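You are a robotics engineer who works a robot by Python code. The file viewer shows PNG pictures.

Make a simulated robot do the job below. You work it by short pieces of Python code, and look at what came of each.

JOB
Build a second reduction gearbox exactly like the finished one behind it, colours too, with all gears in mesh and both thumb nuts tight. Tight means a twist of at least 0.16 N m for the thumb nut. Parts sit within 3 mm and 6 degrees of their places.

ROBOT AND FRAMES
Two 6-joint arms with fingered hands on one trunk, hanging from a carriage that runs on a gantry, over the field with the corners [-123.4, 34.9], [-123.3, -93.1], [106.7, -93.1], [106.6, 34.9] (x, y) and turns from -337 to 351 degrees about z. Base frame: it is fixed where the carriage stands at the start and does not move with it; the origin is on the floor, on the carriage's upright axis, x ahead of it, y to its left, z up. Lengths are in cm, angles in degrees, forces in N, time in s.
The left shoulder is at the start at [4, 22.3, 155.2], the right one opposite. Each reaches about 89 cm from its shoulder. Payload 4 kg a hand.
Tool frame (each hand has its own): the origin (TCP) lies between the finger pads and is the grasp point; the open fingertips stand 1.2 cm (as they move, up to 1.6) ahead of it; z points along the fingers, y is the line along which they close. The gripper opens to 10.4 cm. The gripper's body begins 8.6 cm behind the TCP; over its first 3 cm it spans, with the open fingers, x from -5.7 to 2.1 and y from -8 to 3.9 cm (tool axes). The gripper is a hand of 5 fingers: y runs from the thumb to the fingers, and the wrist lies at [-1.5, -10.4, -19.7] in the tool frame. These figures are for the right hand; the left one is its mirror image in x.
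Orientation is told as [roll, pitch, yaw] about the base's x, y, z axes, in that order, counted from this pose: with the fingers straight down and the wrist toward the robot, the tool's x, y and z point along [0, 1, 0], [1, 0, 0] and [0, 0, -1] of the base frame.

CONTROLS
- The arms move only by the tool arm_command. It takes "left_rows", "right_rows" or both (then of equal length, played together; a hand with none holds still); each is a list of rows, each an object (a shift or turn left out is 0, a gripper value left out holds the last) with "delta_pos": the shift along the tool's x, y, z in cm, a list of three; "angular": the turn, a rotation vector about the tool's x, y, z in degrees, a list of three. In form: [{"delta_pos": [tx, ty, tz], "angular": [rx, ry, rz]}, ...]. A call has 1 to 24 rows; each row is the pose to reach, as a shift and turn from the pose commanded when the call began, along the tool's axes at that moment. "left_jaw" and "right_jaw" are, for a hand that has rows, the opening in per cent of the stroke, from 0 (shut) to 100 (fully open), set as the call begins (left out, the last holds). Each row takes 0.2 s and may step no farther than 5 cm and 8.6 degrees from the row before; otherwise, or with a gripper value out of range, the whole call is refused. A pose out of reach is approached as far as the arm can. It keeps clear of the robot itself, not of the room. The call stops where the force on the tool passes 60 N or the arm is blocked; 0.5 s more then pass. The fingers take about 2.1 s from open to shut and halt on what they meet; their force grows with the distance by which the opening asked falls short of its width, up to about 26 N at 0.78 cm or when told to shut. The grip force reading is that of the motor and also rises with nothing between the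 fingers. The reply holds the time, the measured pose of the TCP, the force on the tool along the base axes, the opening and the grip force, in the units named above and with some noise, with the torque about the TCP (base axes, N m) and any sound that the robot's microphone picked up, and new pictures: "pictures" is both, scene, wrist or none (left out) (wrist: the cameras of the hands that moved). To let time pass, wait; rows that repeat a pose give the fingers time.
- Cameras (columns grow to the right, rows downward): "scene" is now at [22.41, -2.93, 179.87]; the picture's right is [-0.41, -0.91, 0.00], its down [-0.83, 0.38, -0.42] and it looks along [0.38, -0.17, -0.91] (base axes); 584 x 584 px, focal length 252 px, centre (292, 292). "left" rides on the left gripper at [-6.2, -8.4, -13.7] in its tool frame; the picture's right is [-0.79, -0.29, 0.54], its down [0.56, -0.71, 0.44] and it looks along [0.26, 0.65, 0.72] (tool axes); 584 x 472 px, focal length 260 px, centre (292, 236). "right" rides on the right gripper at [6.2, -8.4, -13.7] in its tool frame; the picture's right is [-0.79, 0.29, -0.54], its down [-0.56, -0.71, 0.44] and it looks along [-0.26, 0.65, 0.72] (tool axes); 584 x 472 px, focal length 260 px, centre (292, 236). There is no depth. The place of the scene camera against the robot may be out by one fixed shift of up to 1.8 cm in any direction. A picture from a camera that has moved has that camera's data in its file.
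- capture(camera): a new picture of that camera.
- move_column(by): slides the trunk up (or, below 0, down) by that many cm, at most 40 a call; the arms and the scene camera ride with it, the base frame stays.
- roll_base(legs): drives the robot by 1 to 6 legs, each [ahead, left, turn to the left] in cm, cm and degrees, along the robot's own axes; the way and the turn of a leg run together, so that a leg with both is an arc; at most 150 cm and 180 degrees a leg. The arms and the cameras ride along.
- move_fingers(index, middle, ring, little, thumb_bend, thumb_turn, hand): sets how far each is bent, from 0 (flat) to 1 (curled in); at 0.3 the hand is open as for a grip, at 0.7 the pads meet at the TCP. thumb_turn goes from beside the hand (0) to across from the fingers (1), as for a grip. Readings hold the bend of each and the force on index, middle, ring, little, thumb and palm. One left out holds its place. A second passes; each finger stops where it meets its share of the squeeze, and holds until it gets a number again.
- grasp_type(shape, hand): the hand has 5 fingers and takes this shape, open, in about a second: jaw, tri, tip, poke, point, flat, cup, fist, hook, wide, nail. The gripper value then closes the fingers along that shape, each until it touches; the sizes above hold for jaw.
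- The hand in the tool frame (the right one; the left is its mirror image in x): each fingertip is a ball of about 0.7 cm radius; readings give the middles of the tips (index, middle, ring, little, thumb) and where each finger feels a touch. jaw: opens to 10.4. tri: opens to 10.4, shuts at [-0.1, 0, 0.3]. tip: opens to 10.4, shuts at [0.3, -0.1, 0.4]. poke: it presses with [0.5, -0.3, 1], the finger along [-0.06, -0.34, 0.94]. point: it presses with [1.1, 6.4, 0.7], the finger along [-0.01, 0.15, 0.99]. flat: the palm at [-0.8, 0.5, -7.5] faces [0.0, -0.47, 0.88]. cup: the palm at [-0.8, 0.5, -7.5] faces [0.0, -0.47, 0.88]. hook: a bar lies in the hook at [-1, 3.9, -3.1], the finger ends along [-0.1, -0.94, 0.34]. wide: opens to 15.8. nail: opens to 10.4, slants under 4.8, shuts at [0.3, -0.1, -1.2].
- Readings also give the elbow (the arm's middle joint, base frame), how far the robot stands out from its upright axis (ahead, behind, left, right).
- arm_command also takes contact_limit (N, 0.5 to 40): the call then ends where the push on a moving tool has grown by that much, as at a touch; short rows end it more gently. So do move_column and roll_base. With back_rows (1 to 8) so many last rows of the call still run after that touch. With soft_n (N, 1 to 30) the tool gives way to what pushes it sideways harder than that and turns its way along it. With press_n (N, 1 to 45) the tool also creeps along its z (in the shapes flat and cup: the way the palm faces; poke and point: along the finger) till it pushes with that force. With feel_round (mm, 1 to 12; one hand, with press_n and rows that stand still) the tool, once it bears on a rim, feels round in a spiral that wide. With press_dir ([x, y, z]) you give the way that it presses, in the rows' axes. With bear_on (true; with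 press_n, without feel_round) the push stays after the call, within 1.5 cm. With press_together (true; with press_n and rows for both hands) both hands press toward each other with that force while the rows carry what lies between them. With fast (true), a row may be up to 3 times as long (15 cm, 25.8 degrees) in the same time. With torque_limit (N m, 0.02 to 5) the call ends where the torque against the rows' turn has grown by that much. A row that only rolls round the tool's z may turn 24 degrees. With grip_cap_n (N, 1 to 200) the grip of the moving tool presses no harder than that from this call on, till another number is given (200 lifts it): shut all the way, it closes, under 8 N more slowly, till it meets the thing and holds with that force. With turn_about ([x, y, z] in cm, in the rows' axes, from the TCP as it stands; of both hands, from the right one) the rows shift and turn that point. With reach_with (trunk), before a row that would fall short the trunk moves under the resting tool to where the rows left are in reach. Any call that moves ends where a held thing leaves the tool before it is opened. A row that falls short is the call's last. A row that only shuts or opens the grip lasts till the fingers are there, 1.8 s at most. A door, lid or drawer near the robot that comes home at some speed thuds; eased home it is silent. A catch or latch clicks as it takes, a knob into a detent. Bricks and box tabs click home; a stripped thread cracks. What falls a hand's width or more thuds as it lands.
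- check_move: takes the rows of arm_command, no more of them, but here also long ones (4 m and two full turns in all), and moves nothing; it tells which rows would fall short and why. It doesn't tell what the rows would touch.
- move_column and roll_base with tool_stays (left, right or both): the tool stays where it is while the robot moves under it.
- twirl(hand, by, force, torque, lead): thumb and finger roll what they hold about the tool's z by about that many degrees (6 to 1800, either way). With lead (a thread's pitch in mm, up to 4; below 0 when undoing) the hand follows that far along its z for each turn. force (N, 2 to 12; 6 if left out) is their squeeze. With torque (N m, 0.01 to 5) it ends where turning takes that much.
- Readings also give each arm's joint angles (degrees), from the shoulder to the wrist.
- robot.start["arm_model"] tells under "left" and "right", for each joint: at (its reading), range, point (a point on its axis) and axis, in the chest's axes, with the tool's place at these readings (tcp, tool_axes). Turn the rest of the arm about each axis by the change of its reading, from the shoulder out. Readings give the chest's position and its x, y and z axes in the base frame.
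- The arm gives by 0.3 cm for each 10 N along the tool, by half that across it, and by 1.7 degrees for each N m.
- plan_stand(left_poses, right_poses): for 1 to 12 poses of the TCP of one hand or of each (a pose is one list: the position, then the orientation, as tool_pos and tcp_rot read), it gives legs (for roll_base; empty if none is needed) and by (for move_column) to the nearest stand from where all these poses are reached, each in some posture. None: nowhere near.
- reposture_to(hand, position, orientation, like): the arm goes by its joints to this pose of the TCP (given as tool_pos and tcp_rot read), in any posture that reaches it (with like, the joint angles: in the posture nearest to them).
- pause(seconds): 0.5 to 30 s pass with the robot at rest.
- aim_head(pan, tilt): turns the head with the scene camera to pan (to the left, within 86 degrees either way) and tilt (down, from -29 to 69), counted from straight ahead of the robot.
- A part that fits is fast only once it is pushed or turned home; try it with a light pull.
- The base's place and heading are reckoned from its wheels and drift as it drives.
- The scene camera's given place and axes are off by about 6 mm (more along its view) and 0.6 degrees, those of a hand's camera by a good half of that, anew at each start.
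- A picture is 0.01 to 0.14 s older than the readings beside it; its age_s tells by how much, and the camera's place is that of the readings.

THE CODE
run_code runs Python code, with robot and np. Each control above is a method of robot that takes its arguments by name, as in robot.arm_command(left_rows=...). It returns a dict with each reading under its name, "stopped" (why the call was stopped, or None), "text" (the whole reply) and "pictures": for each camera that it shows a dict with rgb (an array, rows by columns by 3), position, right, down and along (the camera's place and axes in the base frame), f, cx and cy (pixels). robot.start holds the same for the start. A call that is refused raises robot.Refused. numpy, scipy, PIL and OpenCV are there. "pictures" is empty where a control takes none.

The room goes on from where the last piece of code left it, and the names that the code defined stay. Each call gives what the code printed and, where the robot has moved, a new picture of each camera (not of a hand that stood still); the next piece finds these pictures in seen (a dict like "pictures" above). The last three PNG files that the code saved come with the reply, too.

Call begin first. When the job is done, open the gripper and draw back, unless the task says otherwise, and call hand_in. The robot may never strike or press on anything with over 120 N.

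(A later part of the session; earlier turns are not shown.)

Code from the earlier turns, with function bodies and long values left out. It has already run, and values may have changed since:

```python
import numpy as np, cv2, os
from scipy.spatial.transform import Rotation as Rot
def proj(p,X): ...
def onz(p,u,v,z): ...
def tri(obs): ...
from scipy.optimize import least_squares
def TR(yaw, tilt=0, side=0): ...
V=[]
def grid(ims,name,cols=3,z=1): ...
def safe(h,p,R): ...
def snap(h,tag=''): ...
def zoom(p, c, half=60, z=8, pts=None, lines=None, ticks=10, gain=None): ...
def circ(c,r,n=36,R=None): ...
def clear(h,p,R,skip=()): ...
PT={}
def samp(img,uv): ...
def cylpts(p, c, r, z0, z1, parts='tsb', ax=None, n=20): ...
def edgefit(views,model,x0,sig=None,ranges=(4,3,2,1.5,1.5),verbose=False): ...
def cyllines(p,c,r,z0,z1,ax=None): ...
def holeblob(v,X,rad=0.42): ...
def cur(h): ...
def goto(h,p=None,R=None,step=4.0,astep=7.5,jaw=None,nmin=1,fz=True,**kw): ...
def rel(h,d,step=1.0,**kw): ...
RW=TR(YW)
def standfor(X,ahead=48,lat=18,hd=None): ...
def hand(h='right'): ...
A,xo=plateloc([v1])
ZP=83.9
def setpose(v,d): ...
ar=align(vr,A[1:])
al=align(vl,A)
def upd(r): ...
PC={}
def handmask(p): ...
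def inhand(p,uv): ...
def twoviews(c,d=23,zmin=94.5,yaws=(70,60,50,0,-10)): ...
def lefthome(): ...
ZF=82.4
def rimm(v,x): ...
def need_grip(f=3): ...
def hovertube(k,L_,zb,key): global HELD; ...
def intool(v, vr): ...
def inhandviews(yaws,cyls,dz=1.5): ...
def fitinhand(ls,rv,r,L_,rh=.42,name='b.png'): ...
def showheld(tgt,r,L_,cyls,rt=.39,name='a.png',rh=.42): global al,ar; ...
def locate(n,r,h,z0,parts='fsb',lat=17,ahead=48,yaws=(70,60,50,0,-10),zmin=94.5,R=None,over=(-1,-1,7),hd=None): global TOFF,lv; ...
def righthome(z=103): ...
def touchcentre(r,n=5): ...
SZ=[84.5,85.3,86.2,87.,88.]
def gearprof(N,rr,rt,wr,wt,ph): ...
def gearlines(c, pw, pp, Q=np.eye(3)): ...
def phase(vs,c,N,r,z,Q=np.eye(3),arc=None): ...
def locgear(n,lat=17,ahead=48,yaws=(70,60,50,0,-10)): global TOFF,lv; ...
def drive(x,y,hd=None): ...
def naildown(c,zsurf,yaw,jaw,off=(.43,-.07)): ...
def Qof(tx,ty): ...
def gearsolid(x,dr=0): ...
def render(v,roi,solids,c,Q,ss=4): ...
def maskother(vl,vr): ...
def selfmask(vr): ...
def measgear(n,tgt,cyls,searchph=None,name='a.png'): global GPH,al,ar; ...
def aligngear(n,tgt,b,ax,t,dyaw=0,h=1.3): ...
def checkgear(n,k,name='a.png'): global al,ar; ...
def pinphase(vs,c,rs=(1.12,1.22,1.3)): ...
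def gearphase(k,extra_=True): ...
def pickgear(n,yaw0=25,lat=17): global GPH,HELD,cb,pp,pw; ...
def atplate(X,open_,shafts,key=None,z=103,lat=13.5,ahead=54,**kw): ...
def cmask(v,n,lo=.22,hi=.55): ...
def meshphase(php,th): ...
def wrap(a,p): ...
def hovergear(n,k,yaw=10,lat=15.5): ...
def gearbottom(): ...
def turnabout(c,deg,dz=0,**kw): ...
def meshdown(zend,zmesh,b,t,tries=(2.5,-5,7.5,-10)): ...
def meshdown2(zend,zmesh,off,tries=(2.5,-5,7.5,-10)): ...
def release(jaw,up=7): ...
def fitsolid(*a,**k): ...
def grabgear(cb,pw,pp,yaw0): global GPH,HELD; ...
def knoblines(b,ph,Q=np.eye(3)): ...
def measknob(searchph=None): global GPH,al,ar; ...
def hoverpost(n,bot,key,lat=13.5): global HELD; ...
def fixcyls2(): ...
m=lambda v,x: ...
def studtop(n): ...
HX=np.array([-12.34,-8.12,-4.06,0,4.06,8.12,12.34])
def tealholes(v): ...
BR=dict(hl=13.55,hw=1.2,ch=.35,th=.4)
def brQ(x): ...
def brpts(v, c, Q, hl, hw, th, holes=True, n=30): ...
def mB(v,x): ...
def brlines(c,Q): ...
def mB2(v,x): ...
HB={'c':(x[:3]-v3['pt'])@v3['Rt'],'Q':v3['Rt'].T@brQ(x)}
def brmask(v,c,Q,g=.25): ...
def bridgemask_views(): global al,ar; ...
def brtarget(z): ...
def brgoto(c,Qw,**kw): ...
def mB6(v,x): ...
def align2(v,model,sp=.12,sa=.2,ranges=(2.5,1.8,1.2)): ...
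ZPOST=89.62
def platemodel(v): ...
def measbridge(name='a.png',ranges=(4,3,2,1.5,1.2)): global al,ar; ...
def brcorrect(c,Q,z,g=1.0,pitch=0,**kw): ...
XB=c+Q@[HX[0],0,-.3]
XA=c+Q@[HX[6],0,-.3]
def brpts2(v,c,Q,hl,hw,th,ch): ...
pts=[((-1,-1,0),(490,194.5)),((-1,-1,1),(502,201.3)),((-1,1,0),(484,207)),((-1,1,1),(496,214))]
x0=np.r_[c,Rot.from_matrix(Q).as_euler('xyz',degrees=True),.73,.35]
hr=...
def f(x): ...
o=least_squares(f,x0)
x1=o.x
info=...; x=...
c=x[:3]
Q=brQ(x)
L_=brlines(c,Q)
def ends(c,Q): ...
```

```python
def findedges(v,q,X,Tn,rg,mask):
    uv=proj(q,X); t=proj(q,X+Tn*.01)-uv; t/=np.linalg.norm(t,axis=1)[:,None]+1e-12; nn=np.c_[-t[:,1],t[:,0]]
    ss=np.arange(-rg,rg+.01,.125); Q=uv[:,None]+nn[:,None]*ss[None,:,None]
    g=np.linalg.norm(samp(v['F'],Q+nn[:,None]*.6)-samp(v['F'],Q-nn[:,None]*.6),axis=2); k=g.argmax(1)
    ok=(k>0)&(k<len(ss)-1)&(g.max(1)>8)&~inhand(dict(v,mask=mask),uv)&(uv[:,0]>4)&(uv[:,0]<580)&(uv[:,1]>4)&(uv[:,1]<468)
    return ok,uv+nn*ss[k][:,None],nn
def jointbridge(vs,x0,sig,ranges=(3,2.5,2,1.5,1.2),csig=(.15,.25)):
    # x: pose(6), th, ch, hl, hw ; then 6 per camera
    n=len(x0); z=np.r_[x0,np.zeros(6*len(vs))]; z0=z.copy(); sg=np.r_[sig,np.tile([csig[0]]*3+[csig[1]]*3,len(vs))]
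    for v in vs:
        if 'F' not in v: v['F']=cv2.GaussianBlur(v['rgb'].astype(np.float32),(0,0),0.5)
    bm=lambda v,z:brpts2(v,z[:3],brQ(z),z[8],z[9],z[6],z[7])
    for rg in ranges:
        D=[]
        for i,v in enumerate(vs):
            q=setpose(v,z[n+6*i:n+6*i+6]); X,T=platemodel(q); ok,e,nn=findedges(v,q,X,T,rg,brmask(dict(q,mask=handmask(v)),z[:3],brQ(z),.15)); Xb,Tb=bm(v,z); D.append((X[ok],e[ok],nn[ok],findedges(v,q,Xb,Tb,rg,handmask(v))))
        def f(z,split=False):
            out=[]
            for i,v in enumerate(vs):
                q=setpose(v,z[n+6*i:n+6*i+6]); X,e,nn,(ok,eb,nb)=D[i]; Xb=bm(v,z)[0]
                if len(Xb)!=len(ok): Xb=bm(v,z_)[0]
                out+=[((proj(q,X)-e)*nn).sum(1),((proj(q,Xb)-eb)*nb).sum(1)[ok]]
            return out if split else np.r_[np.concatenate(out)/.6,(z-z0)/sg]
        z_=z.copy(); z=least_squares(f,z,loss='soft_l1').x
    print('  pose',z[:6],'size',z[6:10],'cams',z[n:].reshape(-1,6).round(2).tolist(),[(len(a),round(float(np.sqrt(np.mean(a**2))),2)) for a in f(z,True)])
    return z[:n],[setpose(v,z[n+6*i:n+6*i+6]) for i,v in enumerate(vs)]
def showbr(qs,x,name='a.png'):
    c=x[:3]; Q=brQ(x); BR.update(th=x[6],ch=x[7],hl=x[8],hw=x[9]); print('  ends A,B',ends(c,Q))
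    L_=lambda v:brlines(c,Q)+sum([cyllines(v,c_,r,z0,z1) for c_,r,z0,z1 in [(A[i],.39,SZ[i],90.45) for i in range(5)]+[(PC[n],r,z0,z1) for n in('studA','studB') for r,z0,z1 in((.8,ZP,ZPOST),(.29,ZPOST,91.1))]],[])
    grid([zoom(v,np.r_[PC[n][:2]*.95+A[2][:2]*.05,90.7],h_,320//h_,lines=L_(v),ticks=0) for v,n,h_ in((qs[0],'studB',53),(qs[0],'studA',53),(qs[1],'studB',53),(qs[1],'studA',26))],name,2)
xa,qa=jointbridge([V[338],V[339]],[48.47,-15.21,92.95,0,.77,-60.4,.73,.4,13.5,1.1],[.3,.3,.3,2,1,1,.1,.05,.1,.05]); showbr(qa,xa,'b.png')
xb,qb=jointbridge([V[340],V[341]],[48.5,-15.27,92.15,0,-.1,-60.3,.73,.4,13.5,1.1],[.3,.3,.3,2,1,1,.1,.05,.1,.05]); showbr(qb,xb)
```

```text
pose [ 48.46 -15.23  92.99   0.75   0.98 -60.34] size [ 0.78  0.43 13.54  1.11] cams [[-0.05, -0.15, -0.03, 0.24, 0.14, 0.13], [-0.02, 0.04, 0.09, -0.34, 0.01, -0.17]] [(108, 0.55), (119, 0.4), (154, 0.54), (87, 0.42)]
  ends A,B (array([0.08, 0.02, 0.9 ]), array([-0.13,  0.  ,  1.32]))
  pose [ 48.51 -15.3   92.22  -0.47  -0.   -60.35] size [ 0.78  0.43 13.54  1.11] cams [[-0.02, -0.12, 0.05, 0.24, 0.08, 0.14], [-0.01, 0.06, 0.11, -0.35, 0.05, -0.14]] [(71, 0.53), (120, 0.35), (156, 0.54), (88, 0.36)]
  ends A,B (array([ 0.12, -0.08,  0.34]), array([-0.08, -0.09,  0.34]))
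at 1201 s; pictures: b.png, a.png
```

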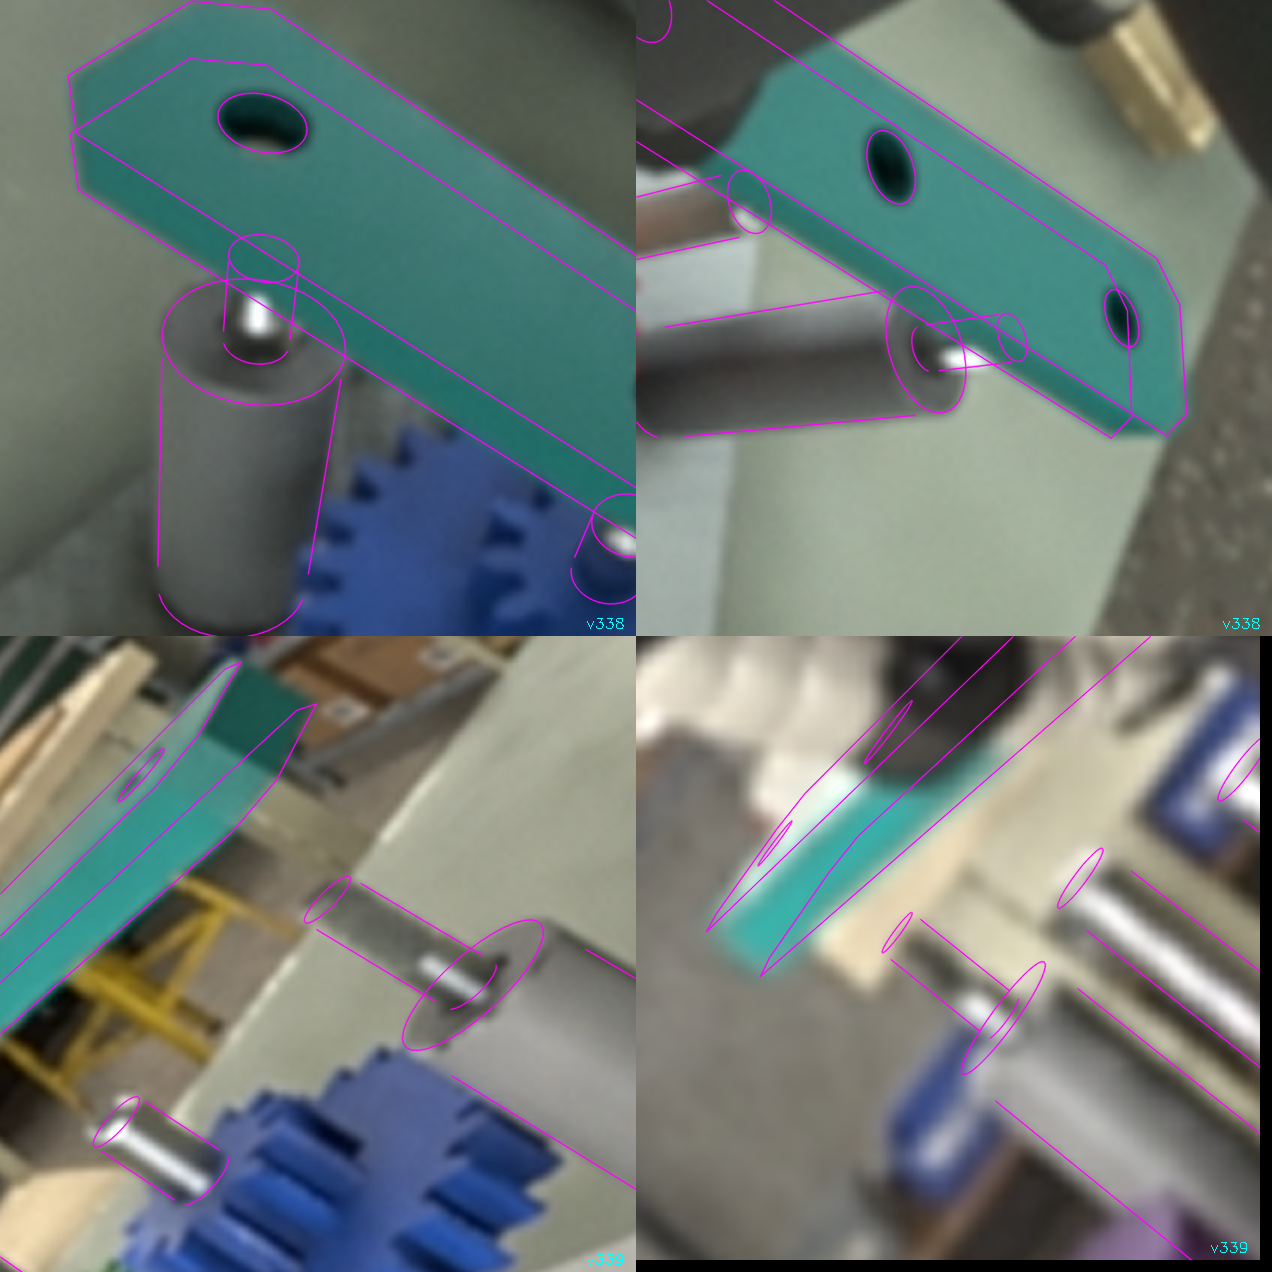

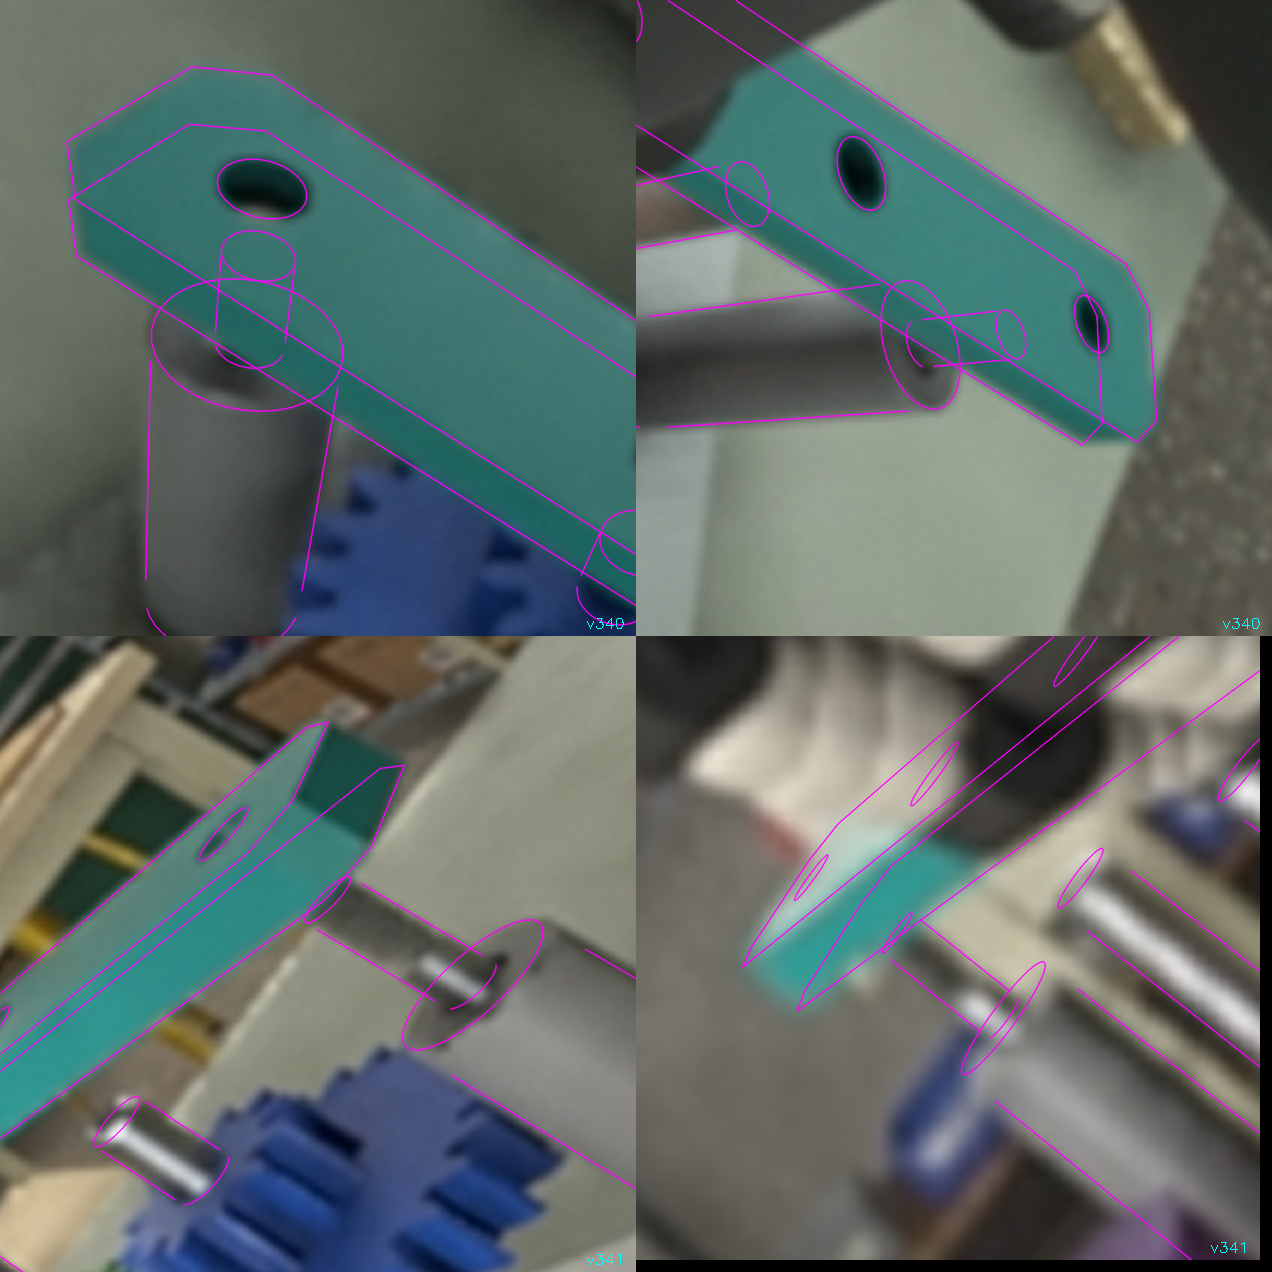

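```python
def measbridge2(dx=None,name='a.png'):
    global xb,qb
    vr,vl=bridgemask_views(); c0=vr['pt']+vr['Rt']@HB['c']; Q0=vr['Rt']@HB['Q']; x0=np.r_[c0,Rot.from_matrix(Q0).as_euler('xyz',degrees=True),.79,.42,13.53,1.1]
    xb,qb=jointbridge([vr,vl],x0,[.3,.3,.3,2,1,1,.02,.02,.02,.01],ranges=(4,3,2.5,2,1.5,1.2)); showbr(qb,xb,name); sethb(vr,qb[0],xb); return xb[:3].copy(),brQ(xb)
def sethb(v,q,x):
    dR=np.array([q['right'],q['down'],q['along']]).T@np.array([v['right'],v['down'],v['along']]); Rt=dR@v['Rt']; pt=q['position']+dR@(v['pt']-v['position'])
    HB['c']=(x[:3]-pt)@Rt; HB['Q']=Rt.T@brQ(x)
sethb(V[340],qb[0],xb); c=xb[:3].copy(); Q=brQ(xb)
brcorrect(c,Q,92.2,contact_limit=2.5); c,Q=measbridge2(); print(brtarget(92)[0],Rot.from_matrix(brtarget(92)[1]).as_euler('xyz',degrees=True))
```

```text
pose [ 48.45 -15.23  92.21   0.02   0.04 -60.71] size [ 0.78  0.42 13.53  1.11] cams [[-0.05, -0.16, 0.04, 0.28, -0.01, -0.01], [0.02, 0.11, 0.12, -0.28, 0.07, -0.16]] [(70, 0.53), (121, 0.35), (153, 0.5), (83, 0.35)]
  ends A,B (array([-0.01, -0.04,  0.32]), array([-0.08,  0.02,  0.34]))
[ 48.49 -15.21  92.  ] [  0.     0.   -60.77]
at 1202 s; pictures: scene, a.png
```

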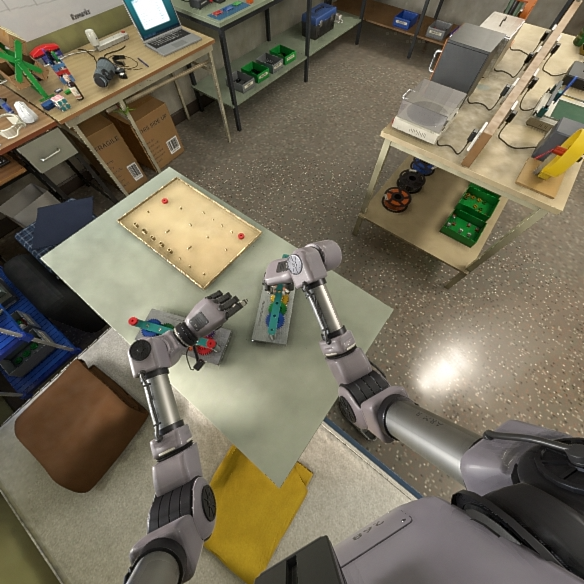

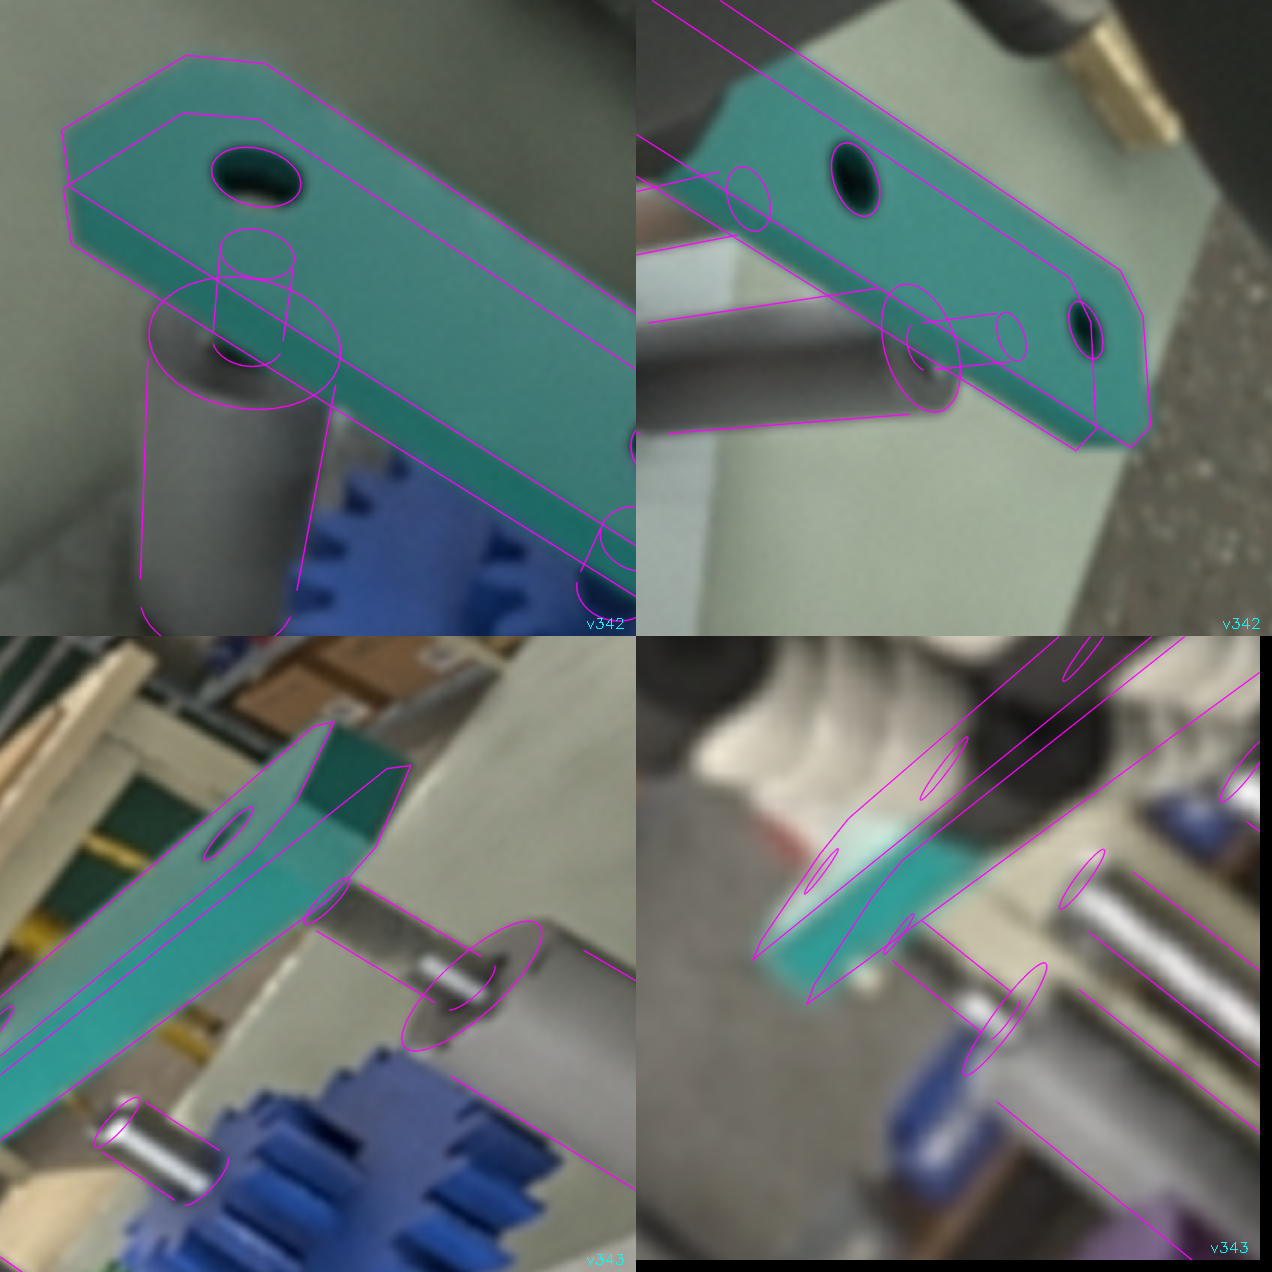

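```python
z0=cur('right')[0][2]
r=rel('right',[.03,0,-.75],step=.08,contact_limit=1.5); hand(); print(cur('right')[0][2]-z0)
c,Q=measbridge2()
```

```text
tips [0.76 1.46 0.41] [-1.02  1.5   0.37] [-0.02 -1.77  0.31] w 1.52 g 9.4 ff [4.9, 3.4, 0.0, 0.0, 8.5, 0.1] F [0.1, -0.2, -0.9] T [-0.02, -0.03, 0.0] [('right_touch', [[0.74, 1.02, 0.41], [-1.02, 1.01, 0.4], None, None, [0.03, -1.24, 0.25]])]
-0.75
  pose [ 48.48 -15.25  91.42   0.15   0.06 -60.73] size [ 0.78  0.42 13.53  1.11] cams [[-0.1, -0.18, -0.01, 0.3, -0.07, -0.01], [0.02, 0.03, 0.13, -0.34, 0.11, -0.15]] [(52, 0.54), (125, 0.33), (124, 0.59), (82, 0.37)]
  ends A,B (array([ 0.02, -0.06, -0.48]), array([-0.04,  0.01, -0.45]))
at 1205 s; pictures: scene, right, a.png
```

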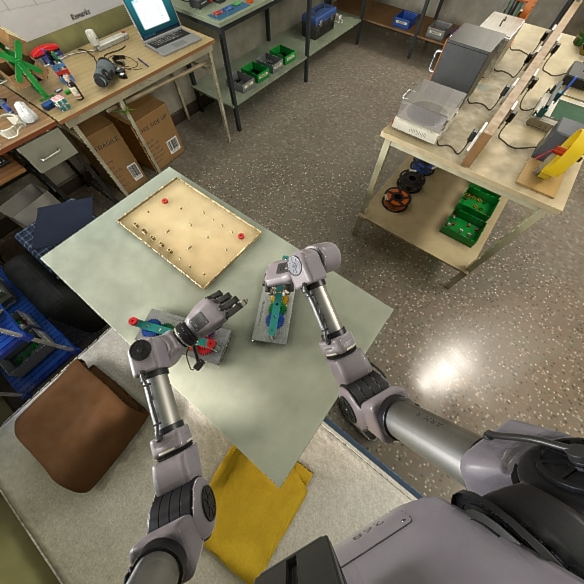

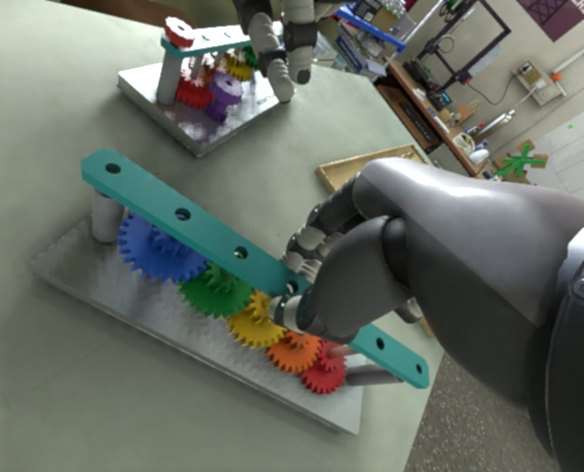

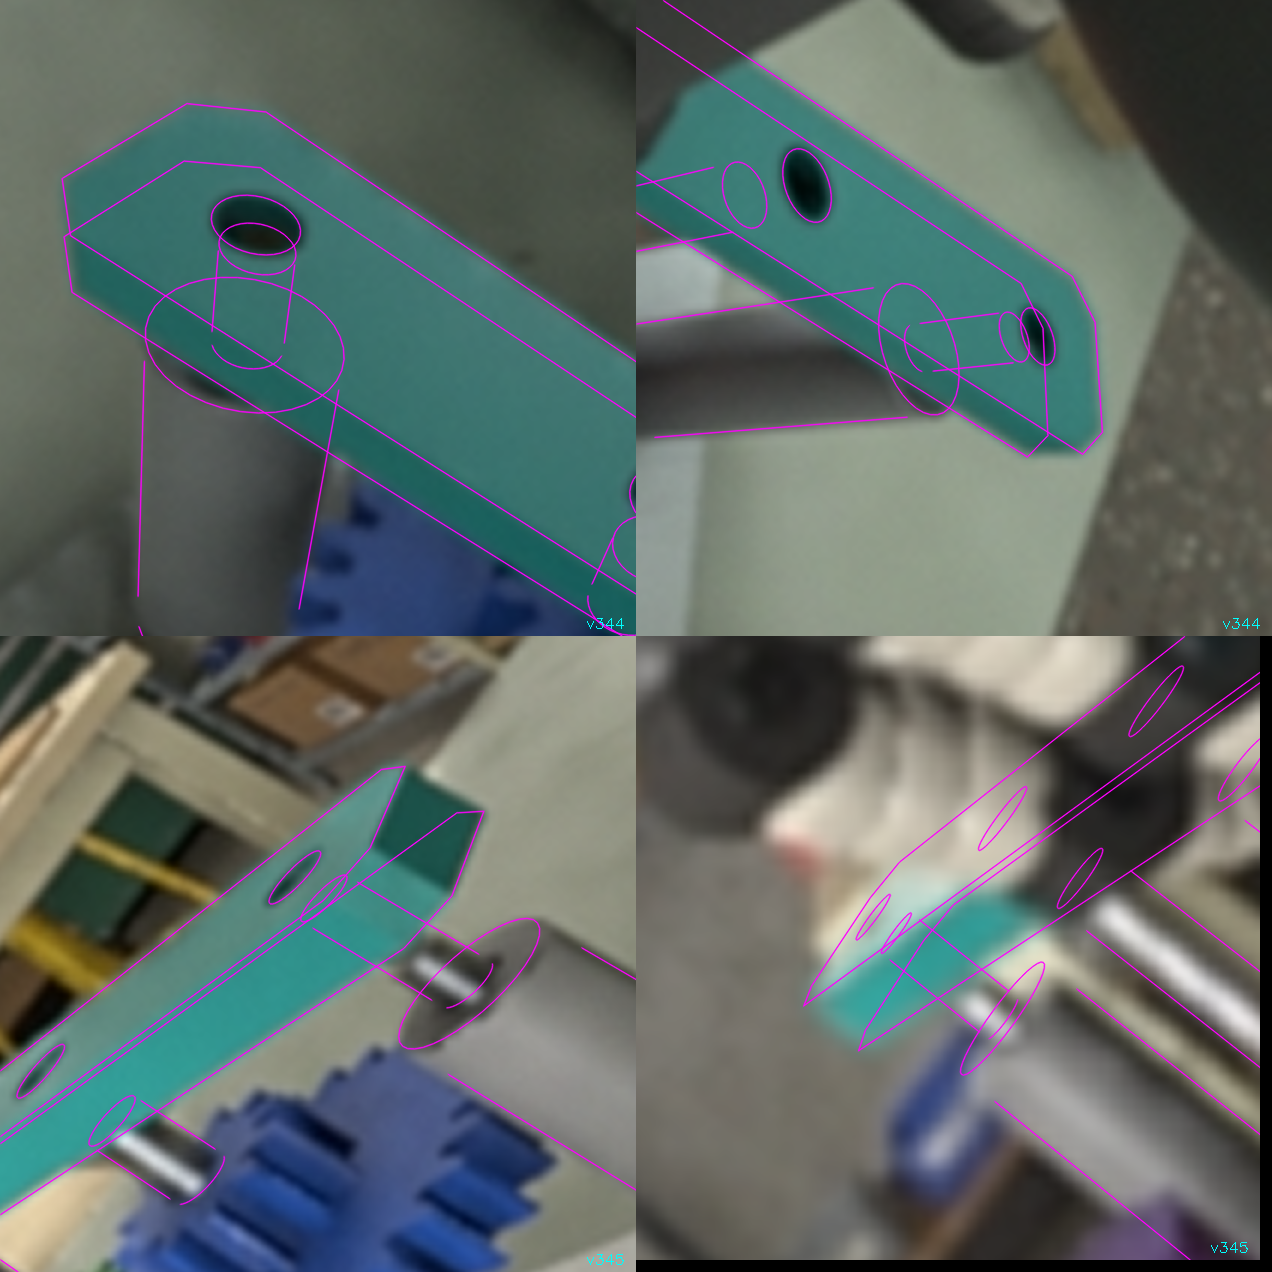

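```python
z0=cur('right')[0][2]
r=rel('right',[0,0,-1.25],step=.08,contact_limit=3); hand(); print(cur('right')[0][2]-z0)
c,Q=measbridge2()
```

```text
["stopped in row 16 (right hand): the force on the tool changed by as much as was asked; the commanded pose now lies on the row's line, as far along as the tool got"]
STOPPED stopped in row 16 (right hand): the force on the tool changed by as much as was asked; the commanded pose now lies on the row's line, as far along as the tool got
  tips [0.8  1.45 0.46] [-1.02  1.5   0.37] [-0.02 -1.77  0.31] w 1.52 g 10.3 ff [5.2, 3.7, 0.0, 0.0, 8.9, 0.1] F [0.0, -0.1, -0.3] T [0.04, 0.01, -0.01] [('right_touch', [[0.69, 1.0, 0.38], [-1.07, 0.99, 0.45], None, None, [-0.04, -1.14, 0.33]])]
-1.2176097986628776
  pose [ 48.54 -15.2   90.31  -0.18   0.14 -60.86] size [ 0.79  0.42 13.5   1.1 ] cams [[0.01, -0.16, 0.08, 0.01, -0.21, -0.01], [0.07, -0.03, 0.01, -0.19, 0.14, -0.09]] [(49, 0.43), (114, 0.48), (52, 0.46), (83, 0.36)]
  ends A,B (array([ 0.06, -0.03, -1.61]), array([ 0.04,  0.07, -1.55]))
at 1209 s; pictures: scene, right, a.png
```

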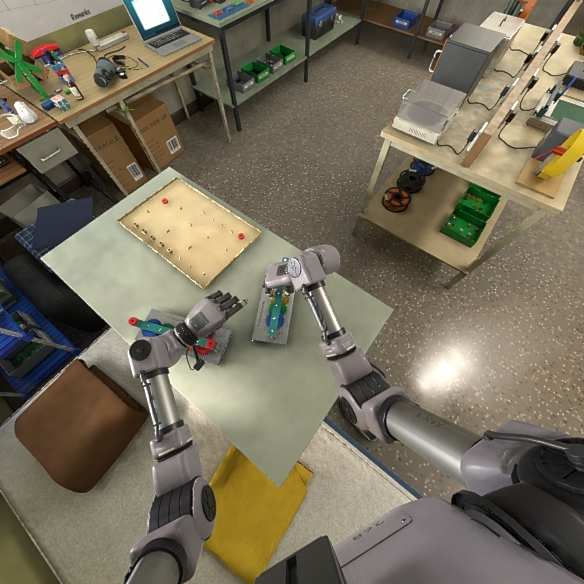

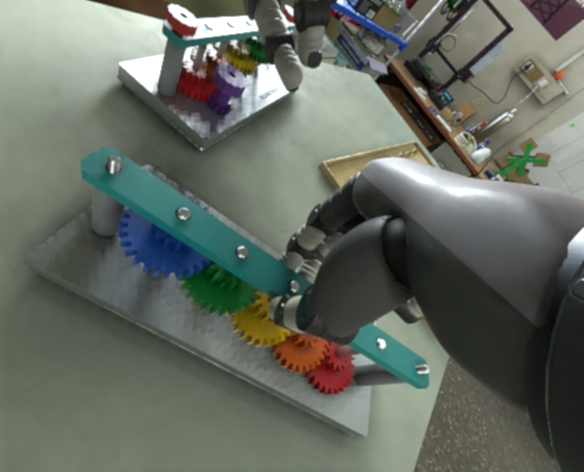

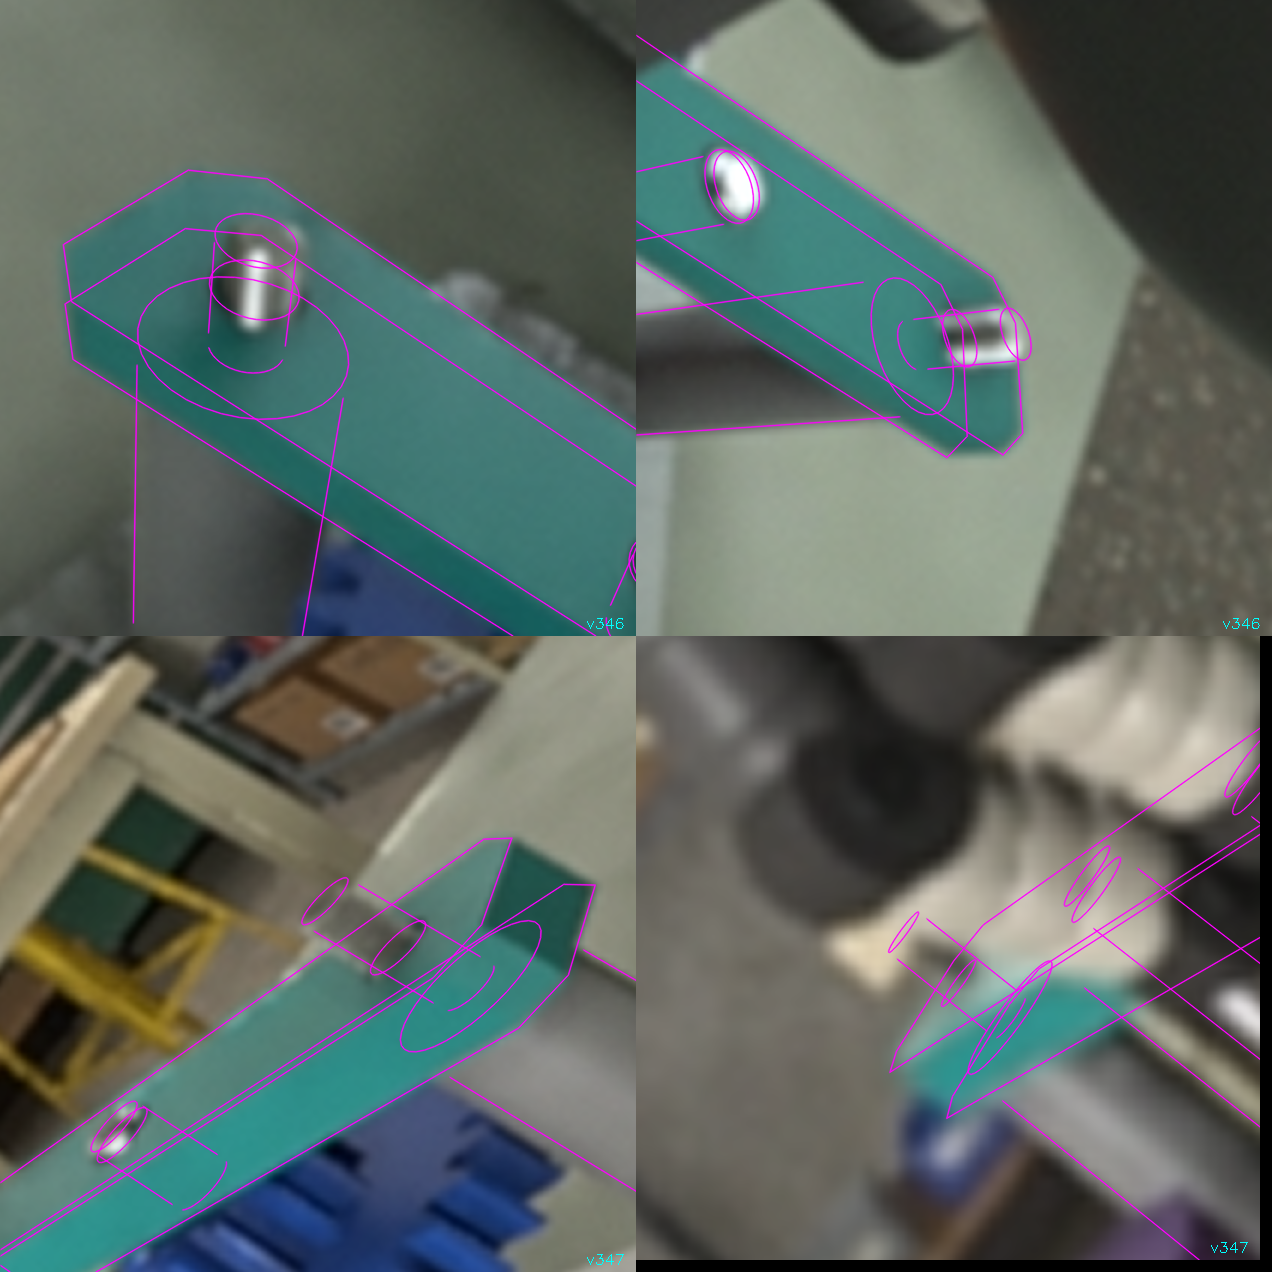

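```python
release(38,9)
goto('right',[A[2][0]+4,A[2][1]-5,99],RW); upd(robot.pause(seconds=.5)); vr=snap('right'); vl=snap('left')
grid([zoom(vr,np.r_[A[2][:2],88],160,2,ticks=0),zoom(vl,np.r_[A[2][:2],88],107,3,ticks=0)],'b.png',2)
def fixcyls2(): return [(A[i],.39,SZ[i],89.3) for i in range(3)]+[(PC[n],.8,84.3,89.2) for n in('studB','studA')]
c=PT['nut1'].copy(); lefthome(); righthome(); x,y=standfor(c,48,17); drive(x,min(y,34))
v1=twoviews(c,d=22,zmin=91)
goto('right',[c[0]+2,c[1]-5,90],RW); upd(robot.pause(seconds=.5)); v2=snap('right')
grid([zoom(v,c,30,10) for v in(v1,v2)],'a.png',2)
```

```text
tips [0.78 2.66 0.42] [-1.05  2.65  0.39] [ 0.04 -2.78  0.26] w 3.69 g 0.1 ff [0.1, 0.0, 0.1, 0.1, 0.1, 0.1] F [0.1, 0.0, 0.4] T [0.02, 0.01, 0.0] []
drive None [ 43.04  10.12 -27.9  137.99] []
at 1227 s; pictures: scene, right, left, b.png, a.png
```

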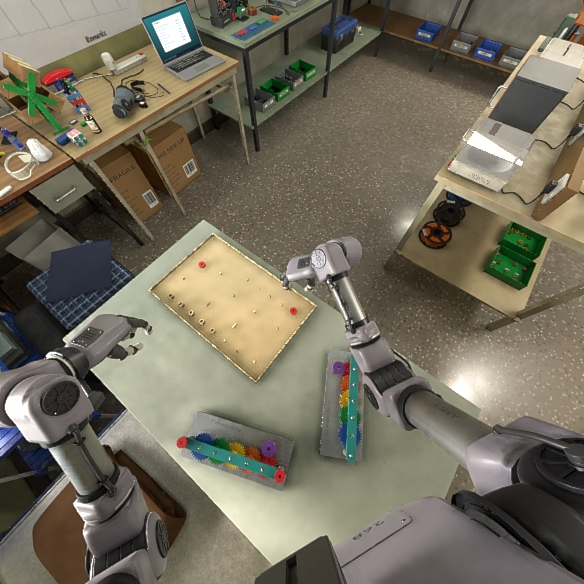

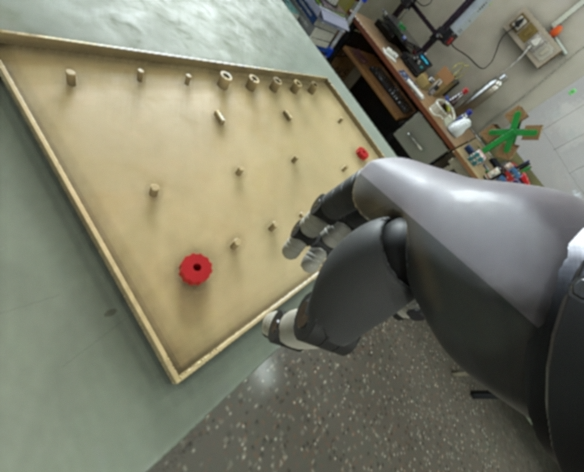

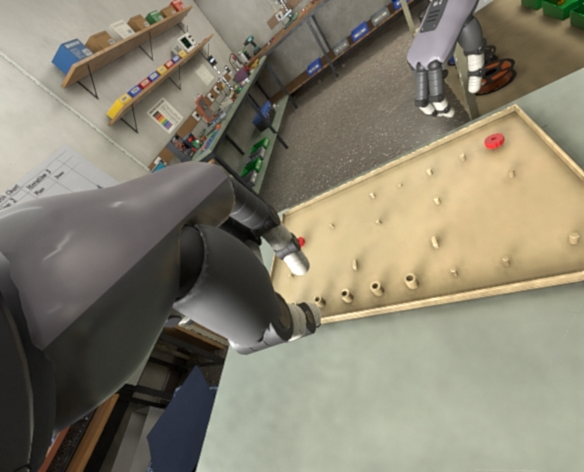

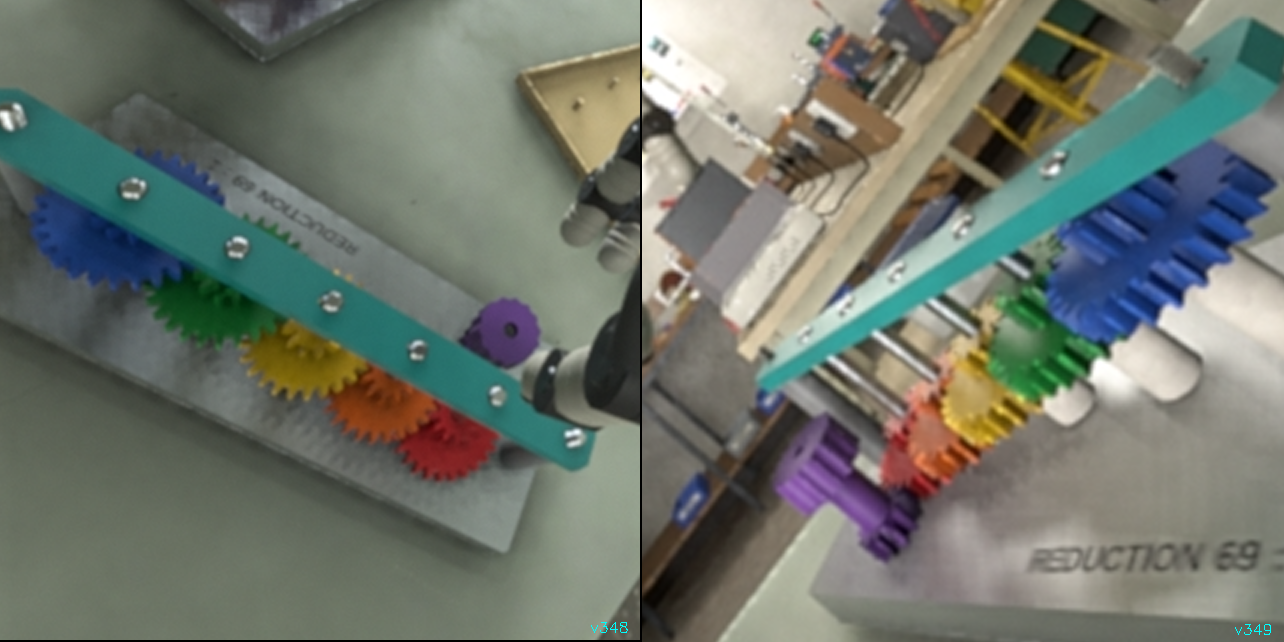

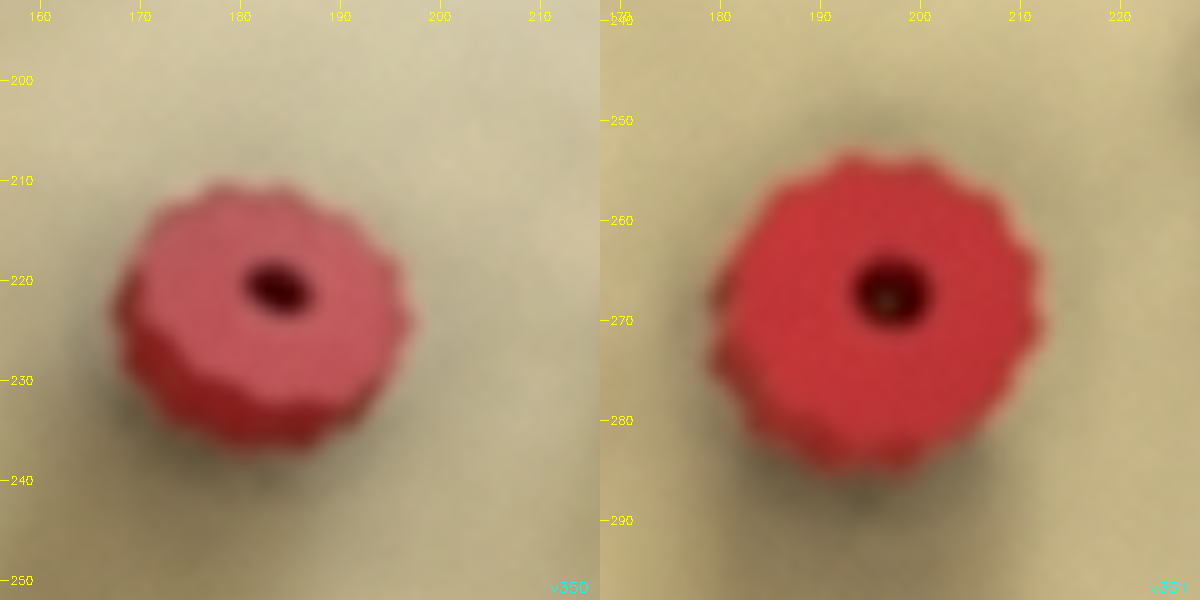

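```python
Kn,e=tri([(v,*holeblob(v,onz(v,*uv,83.45),.33)[:2]) for v,uv in((v1,(183.8,221)),(v2,(197.2,267.4)))]); print(Kn,e)
m=lambda v,x:cylpts(v,x[:2],x[2],x[3],x[4],'tb',n=36)
x,info=edgefit([v1,v2],m,np.r_[Kn[:2],1.2,ZF,83.4],[.2,.2,.2,.1,.2],ranges=(2.5,2,1.5)); print(x,info)
nb=np.r_[x[:2],ZF]
for N in(10,12,14,16): print(N,phase([v1,v2],nb,N,x[2],x[4]-ZF))
grid([zoom(v,Kn,30,10,lines=cyllines(v,x[:2],x[2],x[3],x[4])+[circ(np.r_[x[:2],x[4]],.31)]) for v in(v1,v2)],'a.png',2)
```

```text
[ 77.53 -27.67  83.7 ] [[0.7, -0.1], [-0.7, 0.4]]
[ 77.55 -27.66   1.2   82.86  83.59] [(350, 54, 0.49), (351, 49, 0.63)]
10 (np.float64(-6.582194076345992), [(np.float64(12.2), np.float64(0.02)), (np.float64(-6.4), np.float64(0.07))])
12 (np.float64(-13.211886744749663), [(np.float64(-13.6), np.float64(0.4)), (np.float64(-12.7), np.float64(0.35))])
14 (np.float64(-7.091567261936106), [(np.float64(-2.6), np.float64(0.07)), (np.float64(-9.4), np.float64(0.12))])
16 (np.float64(8.489254053251285), [(np.float64(-8.7), np.float64(0.05)), (np.float64(6.8), np.float64(0.11))])
at 1227 s; pictures: a.png
```

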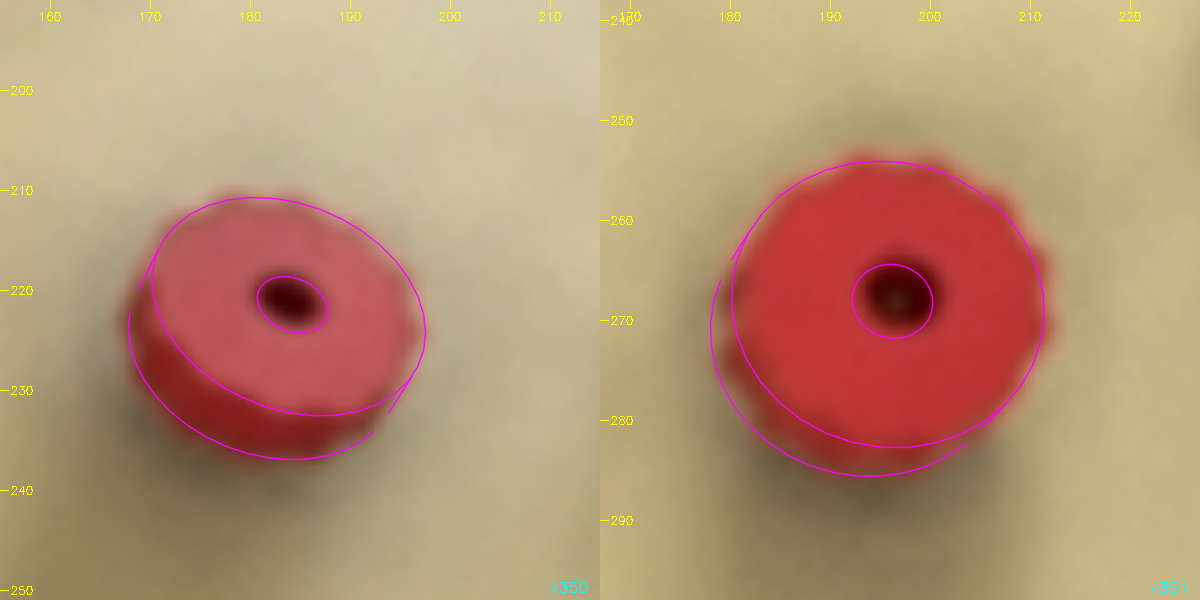

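```python
c=np.r_[x[:2],83.3]; nv=[v1,v2]
for p,yw in(((c[0]-9,c[1]-7,88.5),25),((c[0]+9,c[1]-4,88.5),45),((c[0]+1,c[1]-3,86.5),29.2)):
    p=np.array(p,float); R=TR(yw); print(clear('right',p,R,skip=('tray',)))
    if safe('right',p,R)[0] and min(clear('right',p,R,skip=('tray',)).values())>2:
        goto('right',p,R); upd(robot.pause(seconds=.5)); nv.append(snap('right'))
print(tri([(v,*holeblob(v,c+[0,0,.1],.4)[:2]) for v in nv]))
x,info=edgefit(nv,m,np.r_[c[:2],1.2,82.6,83.4],[.2,.2,.2,.3,.3],ranges=(3,2.5,2,1.5)); print(x,info)
grid([zoom(v,c,25,8,lines=cyllines(v,x[:2],x[2],x[3],x[4])+[circ(np.r_[x[:2],x[4]],.31)]) for v in nv[2:]],'a.png',3)
```

```text
{'table': np.float64(4.7), 'ref': np.float64(31.2), 'plate': np.float64(10.1), 'ref2': np.float64(29.4)}
{'table': np.float64(4.7), 'ref': np.float64(26.9), 'plate': np.float64(12.1), 'ref2': np.float64(24.6)}
{'table': np.float64(2.7), 'ref': np.float64(22.3), 'plate': np.float64(6.8), 'ref2': np.float64(20.2)}
(array([ 77.63, -27.57,  83.55]), [[1.0, 0.0], [-0.8, -0.5], [-0.3, 0.3], [-0.9, 0.1], [0.6, 0.3]])
[ 77.65 -27.56   1.21  82.71  83.45] [(350, 53, 0.68), (351, 52, 0.61), (352, 53, 0.52), (353, 53, 0.57), (354, 51, 0.6)]
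at 1232 s; pictures: scene, right, a.png
```

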